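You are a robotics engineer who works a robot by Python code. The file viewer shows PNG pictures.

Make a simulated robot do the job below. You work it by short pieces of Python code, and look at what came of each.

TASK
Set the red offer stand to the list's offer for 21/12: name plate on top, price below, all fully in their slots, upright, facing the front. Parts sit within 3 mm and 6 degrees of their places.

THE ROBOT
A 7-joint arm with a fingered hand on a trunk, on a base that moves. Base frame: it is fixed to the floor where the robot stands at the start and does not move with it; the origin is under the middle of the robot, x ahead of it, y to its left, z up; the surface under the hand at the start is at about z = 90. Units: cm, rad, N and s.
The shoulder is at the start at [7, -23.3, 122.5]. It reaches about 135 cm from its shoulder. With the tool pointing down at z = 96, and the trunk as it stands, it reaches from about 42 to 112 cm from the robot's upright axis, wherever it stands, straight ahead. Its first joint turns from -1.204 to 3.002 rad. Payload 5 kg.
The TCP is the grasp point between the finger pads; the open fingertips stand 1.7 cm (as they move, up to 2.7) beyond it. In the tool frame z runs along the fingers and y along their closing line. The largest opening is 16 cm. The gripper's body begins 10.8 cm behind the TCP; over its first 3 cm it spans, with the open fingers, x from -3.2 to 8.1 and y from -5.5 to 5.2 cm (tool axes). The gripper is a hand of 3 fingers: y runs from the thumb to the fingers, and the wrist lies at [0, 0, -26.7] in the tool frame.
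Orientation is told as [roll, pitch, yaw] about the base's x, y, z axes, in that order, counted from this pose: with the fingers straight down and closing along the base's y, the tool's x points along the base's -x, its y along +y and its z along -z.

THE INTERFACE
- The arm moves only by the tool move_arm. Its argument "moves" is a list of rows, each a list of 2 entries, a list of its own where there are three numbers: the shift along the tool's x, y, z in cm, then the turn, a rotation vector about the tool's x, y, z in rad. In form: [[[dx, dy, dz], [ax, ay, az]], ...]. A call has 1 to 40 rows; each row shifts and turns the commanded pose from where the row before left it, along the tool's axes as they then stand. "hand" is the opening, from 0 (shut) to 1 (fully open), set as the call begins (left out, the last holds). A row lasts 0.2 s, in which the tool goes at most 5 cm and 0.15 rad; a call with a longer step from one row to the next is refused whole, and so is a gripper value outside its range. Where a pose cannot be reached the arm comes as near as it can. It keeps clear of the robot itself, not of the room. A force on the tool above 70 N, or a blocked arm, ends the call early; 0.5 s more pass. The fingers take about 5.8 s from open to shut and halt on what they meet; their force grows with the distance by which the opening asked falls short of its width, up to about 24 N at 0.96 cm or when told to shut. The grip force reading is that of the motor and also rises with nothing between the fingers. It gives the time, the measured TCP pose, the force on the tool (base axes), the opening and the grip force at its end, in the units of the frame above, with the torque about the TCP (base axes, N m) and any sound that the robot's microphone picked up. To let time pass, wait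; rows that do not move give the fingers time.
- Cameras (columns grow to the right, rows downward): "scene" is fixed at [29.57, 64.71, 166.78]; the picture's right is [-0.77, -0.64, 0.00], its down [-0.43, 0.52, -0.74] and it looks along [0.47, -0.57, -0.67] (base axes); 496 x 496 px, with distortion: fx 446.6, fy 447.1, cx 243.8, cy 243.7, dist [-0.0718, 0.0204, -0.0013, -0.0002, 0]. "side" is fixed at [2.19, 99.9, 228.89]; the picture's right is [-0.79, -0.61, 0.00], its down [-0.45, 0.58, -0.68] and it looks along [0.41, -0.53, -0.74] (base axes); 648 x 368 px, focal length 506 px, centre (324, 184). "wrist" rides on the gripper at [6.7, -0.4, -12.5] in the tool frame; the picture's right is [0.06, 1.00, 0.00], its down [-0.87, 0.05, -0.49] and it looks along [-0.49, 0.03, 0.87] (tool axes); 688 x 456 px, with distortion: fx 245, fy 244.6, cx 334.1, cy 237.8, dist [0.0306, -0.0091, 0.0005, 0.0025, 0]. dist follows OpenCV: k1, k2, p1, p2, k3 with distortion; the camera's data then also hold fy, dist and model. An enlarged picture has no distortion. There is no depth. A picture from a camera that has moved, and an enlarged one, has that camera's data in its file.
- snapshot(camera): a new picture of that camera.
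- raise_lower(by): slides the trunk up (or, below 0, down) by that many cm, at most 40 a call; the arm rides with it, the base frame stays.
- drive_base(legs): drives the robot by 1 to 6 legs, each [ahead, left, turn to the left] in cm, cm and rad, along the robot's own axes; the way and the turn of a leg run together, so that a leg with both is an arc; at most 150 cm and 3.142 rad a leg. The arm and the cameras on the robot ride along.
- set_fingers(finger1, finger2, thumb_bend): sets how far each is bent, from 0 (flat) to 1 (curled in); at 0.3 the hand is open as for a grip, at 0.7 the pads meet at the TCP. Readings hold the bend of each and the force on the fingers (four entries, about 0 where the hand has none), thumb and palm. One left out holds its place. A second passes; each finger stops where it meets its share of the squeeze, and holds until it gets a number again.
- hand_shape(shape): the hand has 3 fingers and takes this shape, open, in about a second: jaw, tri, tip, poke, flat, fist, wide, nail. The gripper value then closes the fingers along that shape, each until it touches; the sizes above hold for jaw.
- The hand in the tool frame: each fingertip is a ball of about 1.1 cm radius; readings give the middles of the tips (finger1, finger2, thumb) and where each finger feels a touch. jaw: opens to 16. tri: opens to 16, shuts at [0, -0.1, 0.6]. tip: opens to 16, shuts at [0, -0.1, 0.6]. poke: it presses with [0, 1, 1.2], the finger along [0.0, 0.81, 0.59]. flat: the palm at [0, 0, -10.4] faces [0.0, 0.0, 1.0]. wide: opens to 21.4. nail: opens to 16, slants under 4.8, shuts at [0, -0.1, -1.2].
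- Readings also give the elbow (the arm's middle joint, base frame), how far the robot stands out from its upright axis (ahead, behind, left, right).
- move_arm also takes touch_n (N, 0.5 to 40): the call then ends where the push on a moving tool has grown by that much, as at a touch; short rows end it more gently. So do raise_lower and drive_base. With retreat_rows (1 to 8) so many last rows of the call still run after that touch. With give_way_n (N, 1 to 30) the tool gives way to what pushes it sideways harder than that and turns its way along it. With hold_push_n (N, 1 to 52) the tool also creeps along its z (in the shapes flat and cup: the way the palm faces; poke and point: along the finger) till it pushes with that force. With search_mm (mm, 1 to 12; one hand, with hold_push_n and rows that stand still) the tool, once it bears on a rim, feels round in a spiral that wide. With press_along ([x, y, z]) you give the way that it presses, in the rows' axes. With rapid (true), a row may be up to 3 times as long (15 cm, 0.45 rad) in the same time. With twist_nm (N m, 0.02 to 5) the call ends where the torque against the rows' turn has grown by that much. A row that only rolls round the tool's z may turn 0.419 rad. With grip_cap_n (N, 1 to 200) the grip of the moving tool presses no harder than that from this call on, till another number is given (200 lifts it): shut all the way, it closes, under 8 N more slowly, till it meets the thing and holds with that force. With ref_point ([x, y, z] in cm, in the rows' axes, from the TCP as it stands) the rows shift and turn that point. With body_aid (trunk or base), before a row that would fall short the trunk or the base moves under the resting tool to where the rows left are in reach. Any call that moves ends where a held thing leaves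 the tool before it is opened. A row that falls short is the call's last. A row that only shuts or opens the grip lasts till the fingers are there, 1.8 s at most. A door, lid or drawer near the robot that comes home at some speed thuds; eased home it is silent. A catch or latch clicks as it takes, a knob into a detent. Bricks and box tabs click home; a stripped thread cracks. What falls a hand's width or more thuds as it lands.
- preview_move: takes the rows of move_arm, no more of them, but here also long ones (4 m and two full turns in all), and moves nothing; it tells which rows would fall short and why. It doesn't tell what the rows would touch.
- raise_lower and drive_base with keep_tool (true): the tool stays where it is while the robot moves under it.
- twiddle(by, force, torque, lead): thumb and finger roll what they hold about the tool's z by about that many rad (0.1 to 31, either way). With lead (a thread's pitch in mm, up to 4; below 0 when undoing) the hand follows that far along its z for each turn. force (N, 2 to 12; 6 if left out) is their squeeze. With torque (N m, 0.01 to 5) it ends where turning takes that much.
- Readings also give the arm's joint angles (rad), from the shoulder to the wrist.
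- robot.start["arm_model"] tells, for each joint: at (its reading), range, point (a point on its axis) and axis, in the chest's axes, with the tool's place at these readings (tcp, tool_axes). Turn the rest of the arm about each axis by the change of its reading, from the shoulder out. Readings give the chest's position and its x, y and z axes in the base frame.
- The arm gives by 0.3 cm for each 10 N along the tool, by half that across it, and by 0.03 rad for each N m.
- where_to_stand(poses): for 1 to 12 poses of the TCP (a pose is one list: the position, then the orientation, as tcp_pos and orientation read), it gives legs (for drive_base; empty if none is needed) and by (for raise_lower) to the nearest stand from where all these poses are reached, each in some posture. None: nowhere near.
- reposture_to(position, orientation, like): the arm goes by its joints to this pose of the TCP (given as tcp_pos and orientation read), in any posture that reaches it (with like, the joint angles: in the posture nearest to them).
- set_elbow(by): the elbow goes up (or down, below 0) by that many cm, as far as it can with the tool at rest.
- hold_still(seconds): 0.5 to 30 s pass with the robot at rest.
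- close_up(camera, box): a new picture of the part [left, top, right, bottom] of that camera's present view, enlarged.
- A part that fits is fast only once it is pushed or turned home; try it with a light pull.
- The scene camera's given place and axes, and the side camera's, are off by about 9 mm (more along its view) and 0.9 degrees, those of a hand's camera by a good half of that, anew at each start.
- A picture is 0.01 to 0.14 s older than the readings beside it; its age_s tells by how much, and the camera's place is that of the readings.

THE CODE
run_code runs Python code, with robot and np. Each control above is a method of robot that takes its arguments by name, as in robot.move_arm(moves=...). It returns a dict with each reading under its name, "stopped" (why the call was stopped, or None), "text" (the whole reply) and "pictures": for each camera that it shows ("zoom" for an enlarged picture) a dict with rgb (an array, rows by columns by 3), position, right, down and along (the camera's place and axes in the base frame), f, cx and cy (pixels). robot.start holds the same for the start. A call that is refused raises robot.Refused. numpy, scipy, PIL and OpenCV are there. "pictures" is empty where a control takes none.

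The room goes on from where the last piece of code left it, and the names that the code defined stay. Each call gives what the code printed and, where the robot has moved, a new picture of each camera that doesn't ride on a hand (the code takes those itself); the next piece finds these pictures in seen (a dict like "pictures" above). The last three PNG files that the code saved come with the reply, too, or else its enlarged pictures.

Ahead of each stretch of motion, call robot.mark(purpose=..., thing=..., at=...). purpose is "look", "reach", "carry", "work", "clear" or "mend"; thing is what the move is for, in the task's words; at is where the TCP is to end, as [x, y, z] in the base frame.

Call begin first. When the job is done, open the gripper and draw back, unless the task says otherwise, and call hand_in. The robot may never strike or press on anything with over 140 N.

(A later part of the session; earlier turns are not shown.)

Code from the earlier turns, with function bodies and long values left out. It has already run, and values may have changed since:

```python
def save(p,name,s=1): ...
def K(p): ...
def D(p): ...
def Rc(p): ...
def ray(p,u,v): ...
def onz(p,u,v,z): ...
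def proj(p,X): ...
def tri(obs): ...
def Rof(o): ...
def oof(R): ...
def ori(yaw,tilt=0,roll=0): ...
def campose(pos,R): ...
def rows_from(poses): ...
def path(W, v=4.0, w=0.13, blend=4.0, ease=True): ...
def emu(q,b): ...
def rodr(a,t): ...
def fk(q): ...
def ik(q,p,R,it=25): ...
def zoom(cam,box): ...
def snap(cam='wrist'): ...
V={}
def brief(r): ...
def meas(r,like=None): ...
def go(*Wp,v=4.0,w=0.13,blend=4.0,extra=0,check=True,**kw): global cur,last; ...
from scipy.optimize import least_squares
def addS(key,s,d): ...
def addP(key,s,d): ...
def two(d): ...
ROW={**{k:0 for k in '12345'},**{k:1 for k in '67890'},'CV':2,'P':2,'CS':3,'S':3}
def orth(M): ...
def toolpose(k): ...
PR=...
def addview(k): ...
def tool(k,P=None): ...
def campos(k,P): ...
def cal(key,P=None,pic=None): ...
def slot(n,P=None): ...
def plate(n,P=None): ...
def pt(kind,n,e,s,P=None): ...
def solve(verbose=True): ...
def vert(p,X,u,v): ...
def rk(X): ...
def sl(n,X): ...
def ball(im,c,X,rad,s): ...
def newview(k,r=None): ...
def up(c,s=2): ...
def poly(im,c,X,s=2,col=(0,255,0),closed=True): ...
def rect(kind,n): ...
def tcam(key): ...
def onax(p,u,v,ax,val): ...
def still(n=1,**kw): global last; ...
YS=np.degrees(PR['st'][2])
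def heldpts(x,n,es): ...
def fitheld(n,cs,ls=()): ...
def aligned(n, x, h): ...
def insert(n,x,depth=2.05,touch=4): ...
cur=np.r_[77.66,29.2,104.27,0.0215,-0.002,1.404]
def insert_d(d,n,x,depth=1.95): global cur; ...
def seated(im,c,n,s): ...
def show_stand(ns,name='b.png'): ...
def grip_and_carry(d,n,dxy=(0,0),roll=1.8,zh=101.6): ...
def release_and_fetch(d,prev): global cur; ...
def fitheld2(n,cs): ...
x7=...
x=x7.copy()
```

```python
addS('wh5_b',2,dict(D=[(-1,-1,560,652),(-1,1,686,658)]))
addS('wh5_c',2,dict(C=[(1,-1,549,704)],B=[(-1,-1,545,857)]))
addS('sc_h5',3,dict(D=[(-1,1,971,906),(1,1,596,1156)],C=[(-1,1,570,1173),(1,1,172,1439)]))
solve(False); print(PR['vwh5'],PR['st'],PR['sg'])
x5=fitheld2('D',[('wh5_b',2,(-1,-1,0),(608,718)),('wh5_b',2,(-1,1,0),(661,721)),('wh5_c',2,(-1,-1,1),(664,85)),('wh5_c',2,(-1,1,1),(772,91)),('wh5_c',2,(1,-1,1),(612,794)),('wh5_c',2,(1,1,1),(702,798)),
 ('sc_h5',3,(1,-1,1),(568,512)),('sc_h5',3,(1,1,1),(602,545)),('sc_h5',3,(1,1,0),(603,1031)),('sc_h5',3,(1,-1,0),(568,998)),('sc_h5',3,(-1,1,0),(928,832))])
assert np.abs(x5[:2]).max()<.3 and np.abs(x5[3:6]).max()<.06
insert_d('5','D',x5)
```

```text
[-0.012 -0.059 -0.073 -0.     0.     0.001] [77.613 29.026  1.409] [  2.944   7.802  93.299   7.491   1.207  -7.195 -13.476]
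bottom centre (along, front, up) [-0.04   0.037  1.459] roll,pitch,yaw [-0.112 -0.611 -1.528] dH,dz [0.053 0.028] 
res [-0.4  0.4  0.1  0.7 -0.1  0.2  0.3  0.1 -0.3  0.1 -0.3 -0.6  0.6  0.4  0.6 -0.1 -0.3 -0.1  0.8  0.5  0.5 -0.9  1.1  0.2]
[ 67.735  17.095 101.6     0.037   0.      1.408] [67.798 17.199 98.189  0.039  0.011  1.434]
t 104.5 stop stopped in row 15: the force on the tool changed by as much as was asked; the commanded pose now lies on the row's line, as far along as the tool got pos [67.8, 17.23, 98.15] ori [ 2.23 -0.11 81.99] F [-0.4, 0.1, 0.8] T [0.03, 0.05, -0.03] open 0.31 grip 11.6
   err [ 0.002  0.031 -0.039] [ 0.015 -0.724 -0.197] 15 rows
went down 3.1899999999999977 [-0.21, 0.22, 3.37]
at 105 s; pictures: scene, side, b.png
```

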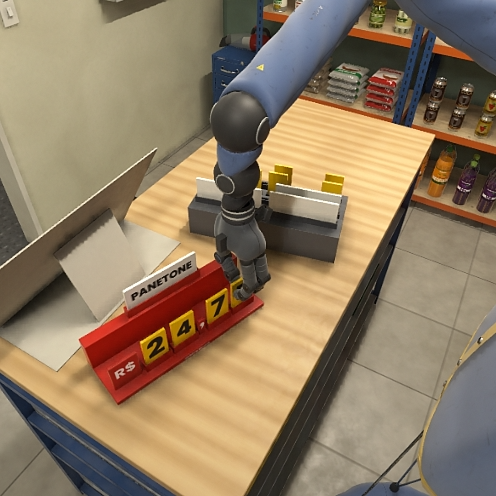

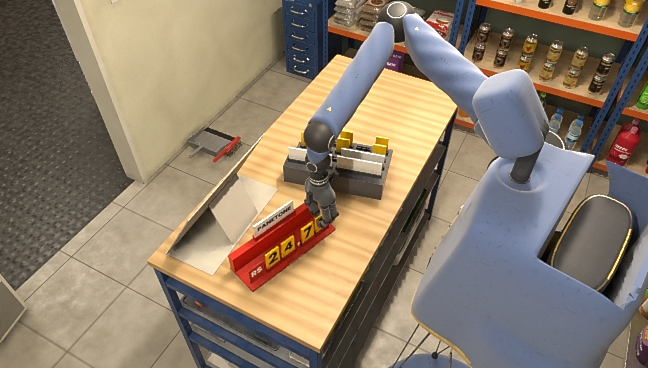

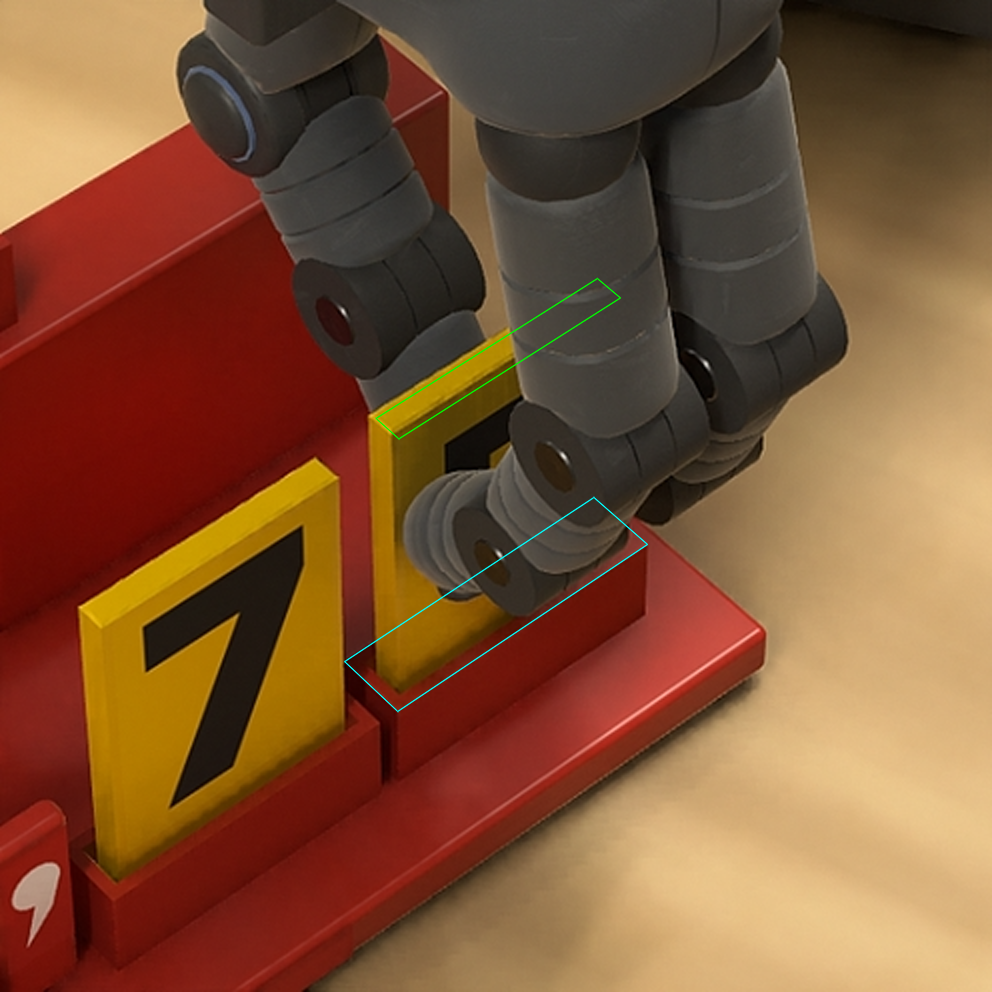

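```python
robot.mark(purpose='clear',thing='digit 5',at=[64.0,10.0,120.0])
r=still(1,hand=0.105); assert r['opening']>1.2
r=go(np.r_[cur[:2],110,cur[3:]],np.r_[64,10,120,ori(YS)],v=2.0,blend=5,hand=1.0)
V['sc_x']=zoom('scene',[110,240,265,395]); show_stand('NABCD','a.png')
V['sd_x']=zoom('side',[205,192,375,289]); c=cal('sd_x'); im=up(c,2)
for n in 'NABCD': seated(im,c,n,2)
save(im,'b.png')
V['sd_y']=zoom('side',[272,120,408,200]); c=cal('sd_y'); im=up(c,2)
for n in ROW:
    if n not in ('P','2','4','7','5'): poly(im,c,rect('P',n))
save(im,'c.png')
```

```text
t 105.7 stop None pos [67.8, 17.22, 98.13] ori [ 2.23 -0.11 81.99] F [0.3, -0.5, 0.1] T [-0.01, 0.01, 0.0] open 1.64 grip 0.1
t 109.2 stop None pos [64.02, 9.61, 119.55] ori [ 0.11 -0.52 80.56] F [0.7, -0.1, 0.1] T [-0.03, 0.0, 0.0] open 15.96 grip 0.0
   err [ 0.02 -0.39 -0.45] [ 0.115 -0.516 -0.1  ] 14 rows
at 109 s; pictures: scene, side, a.png, b.png, c.png
```

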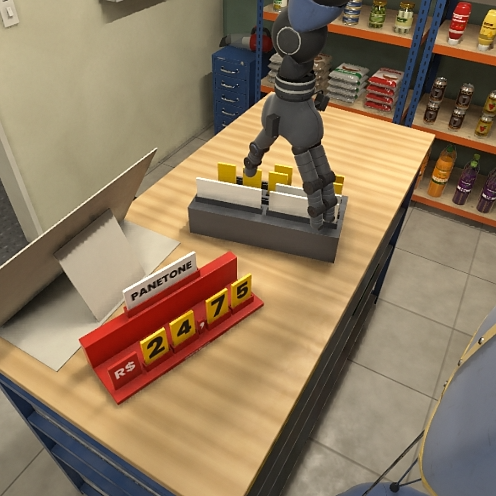

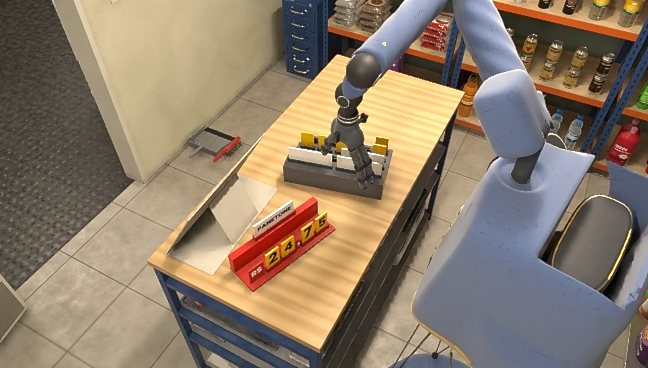

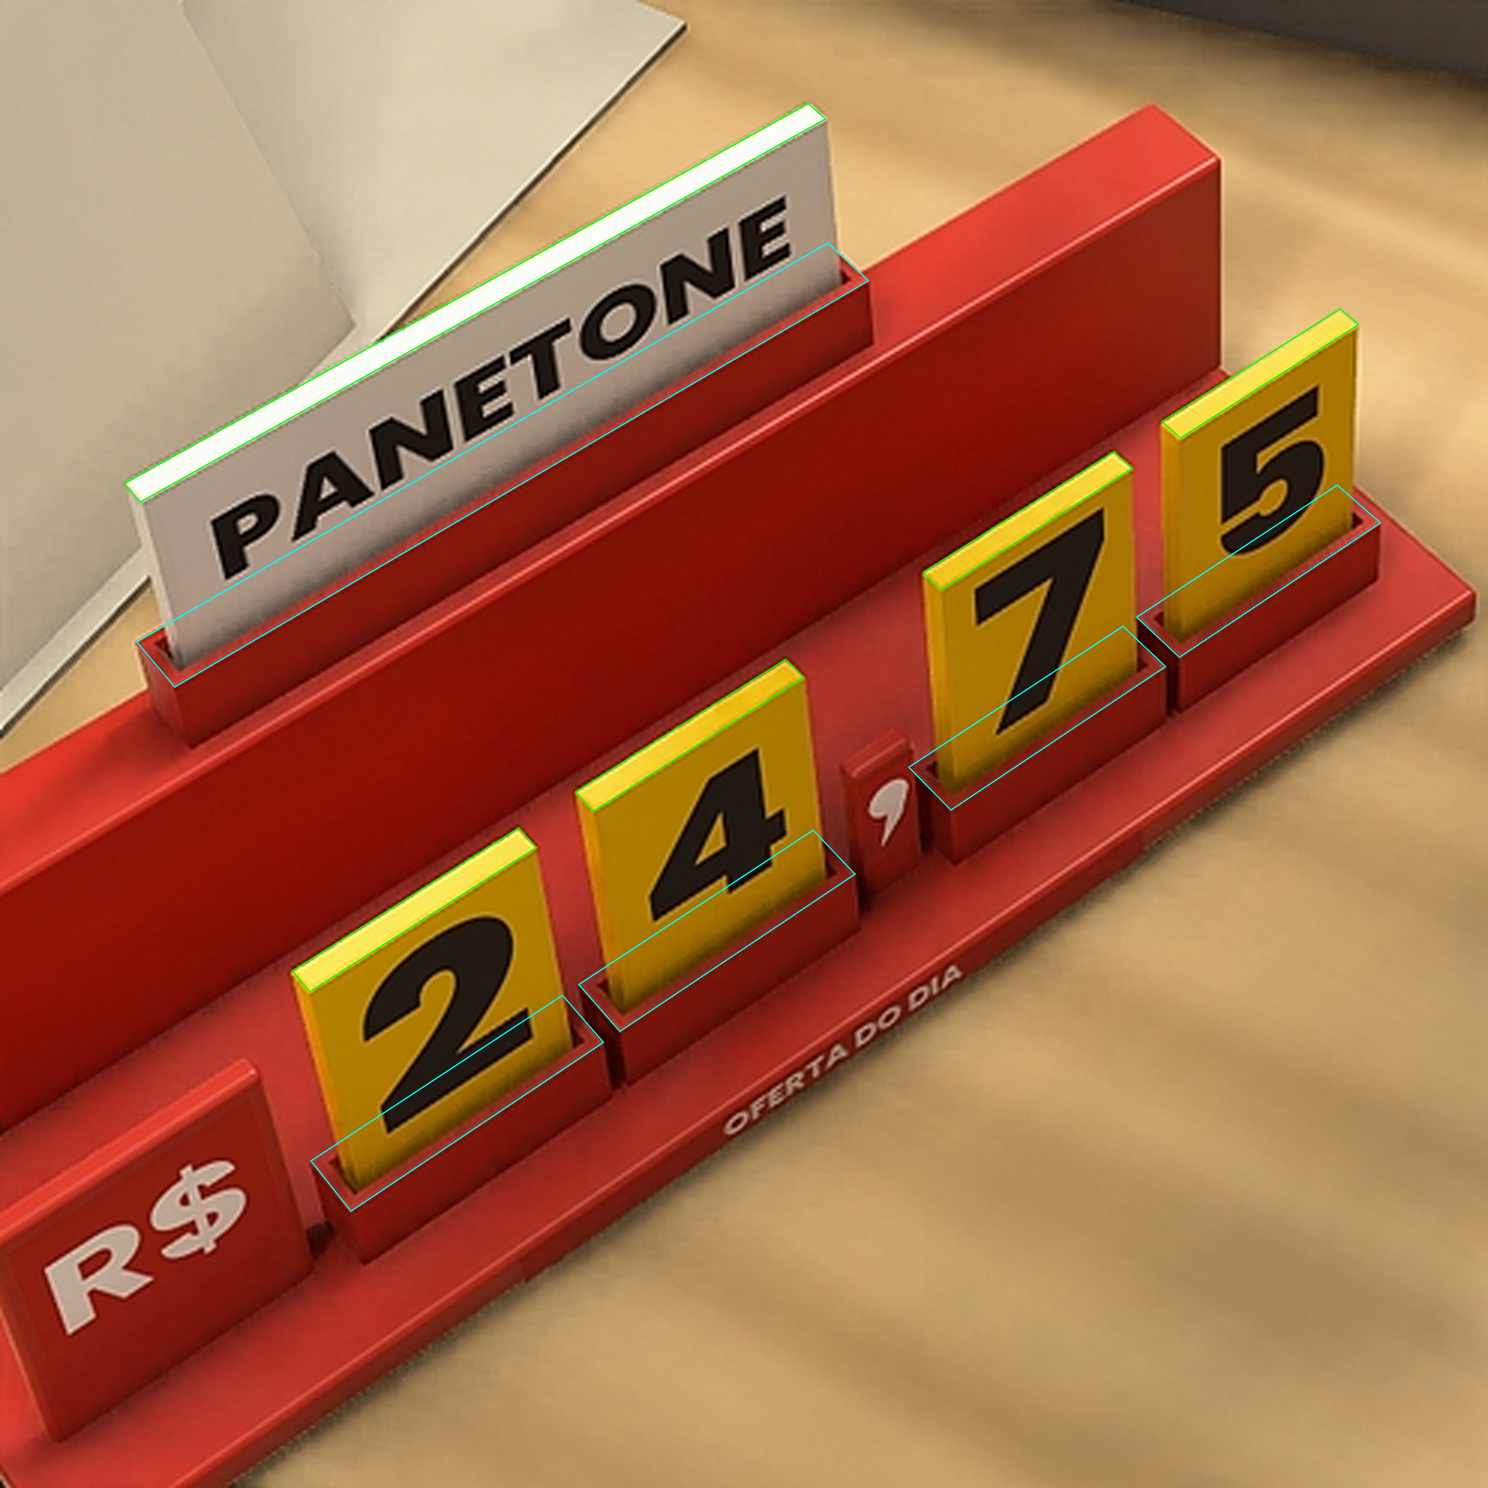

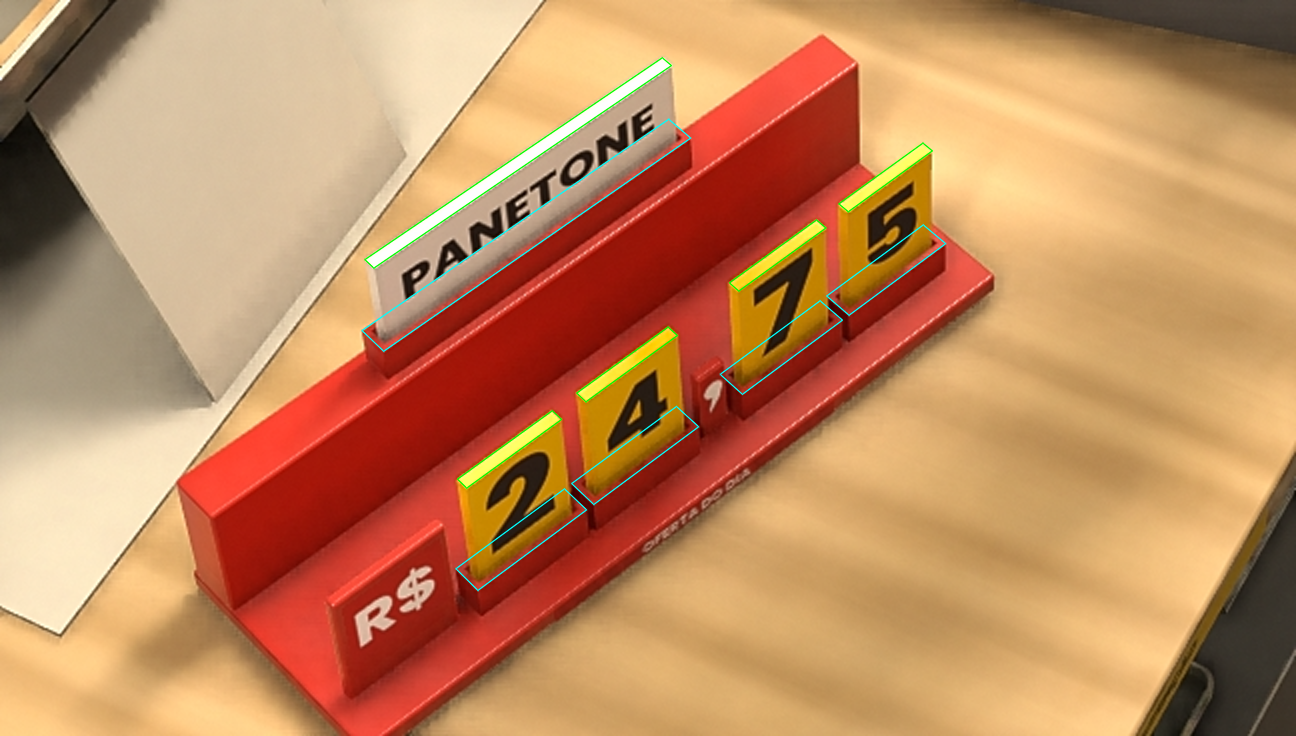

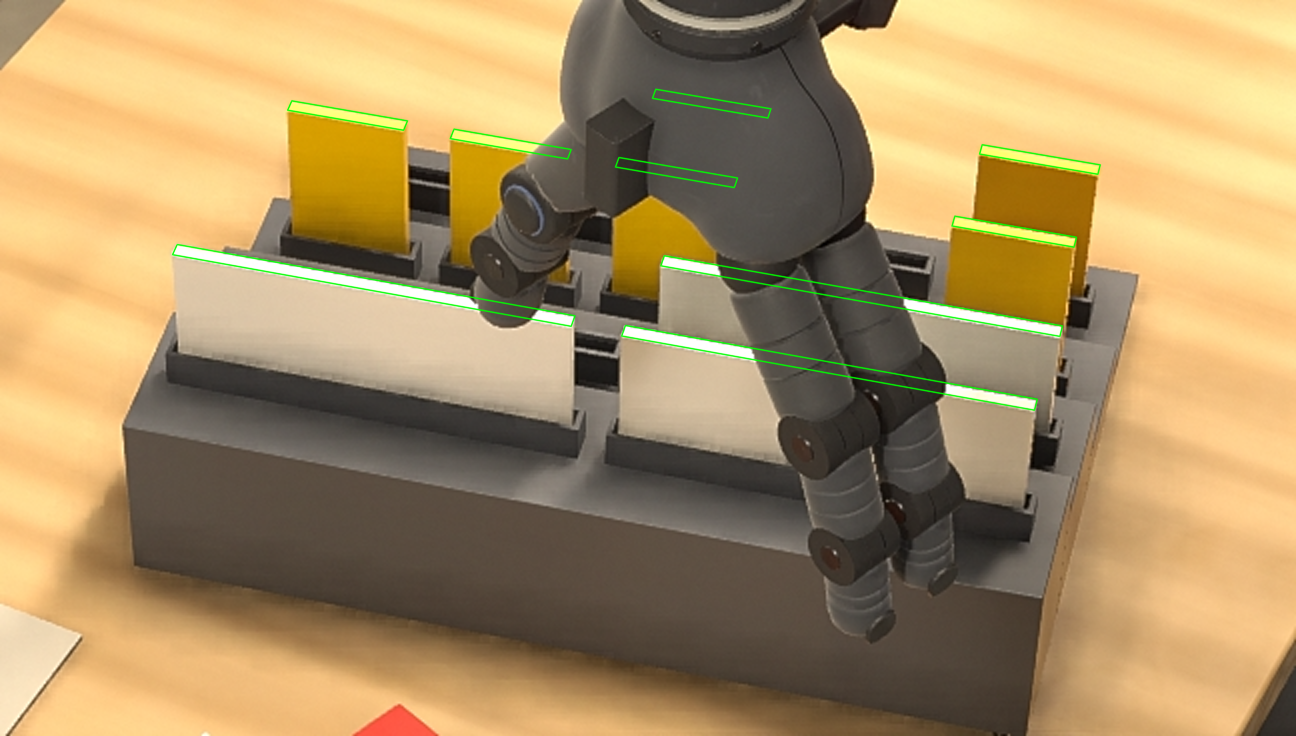

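Request:
hand_in()

```text
Handed in.
```

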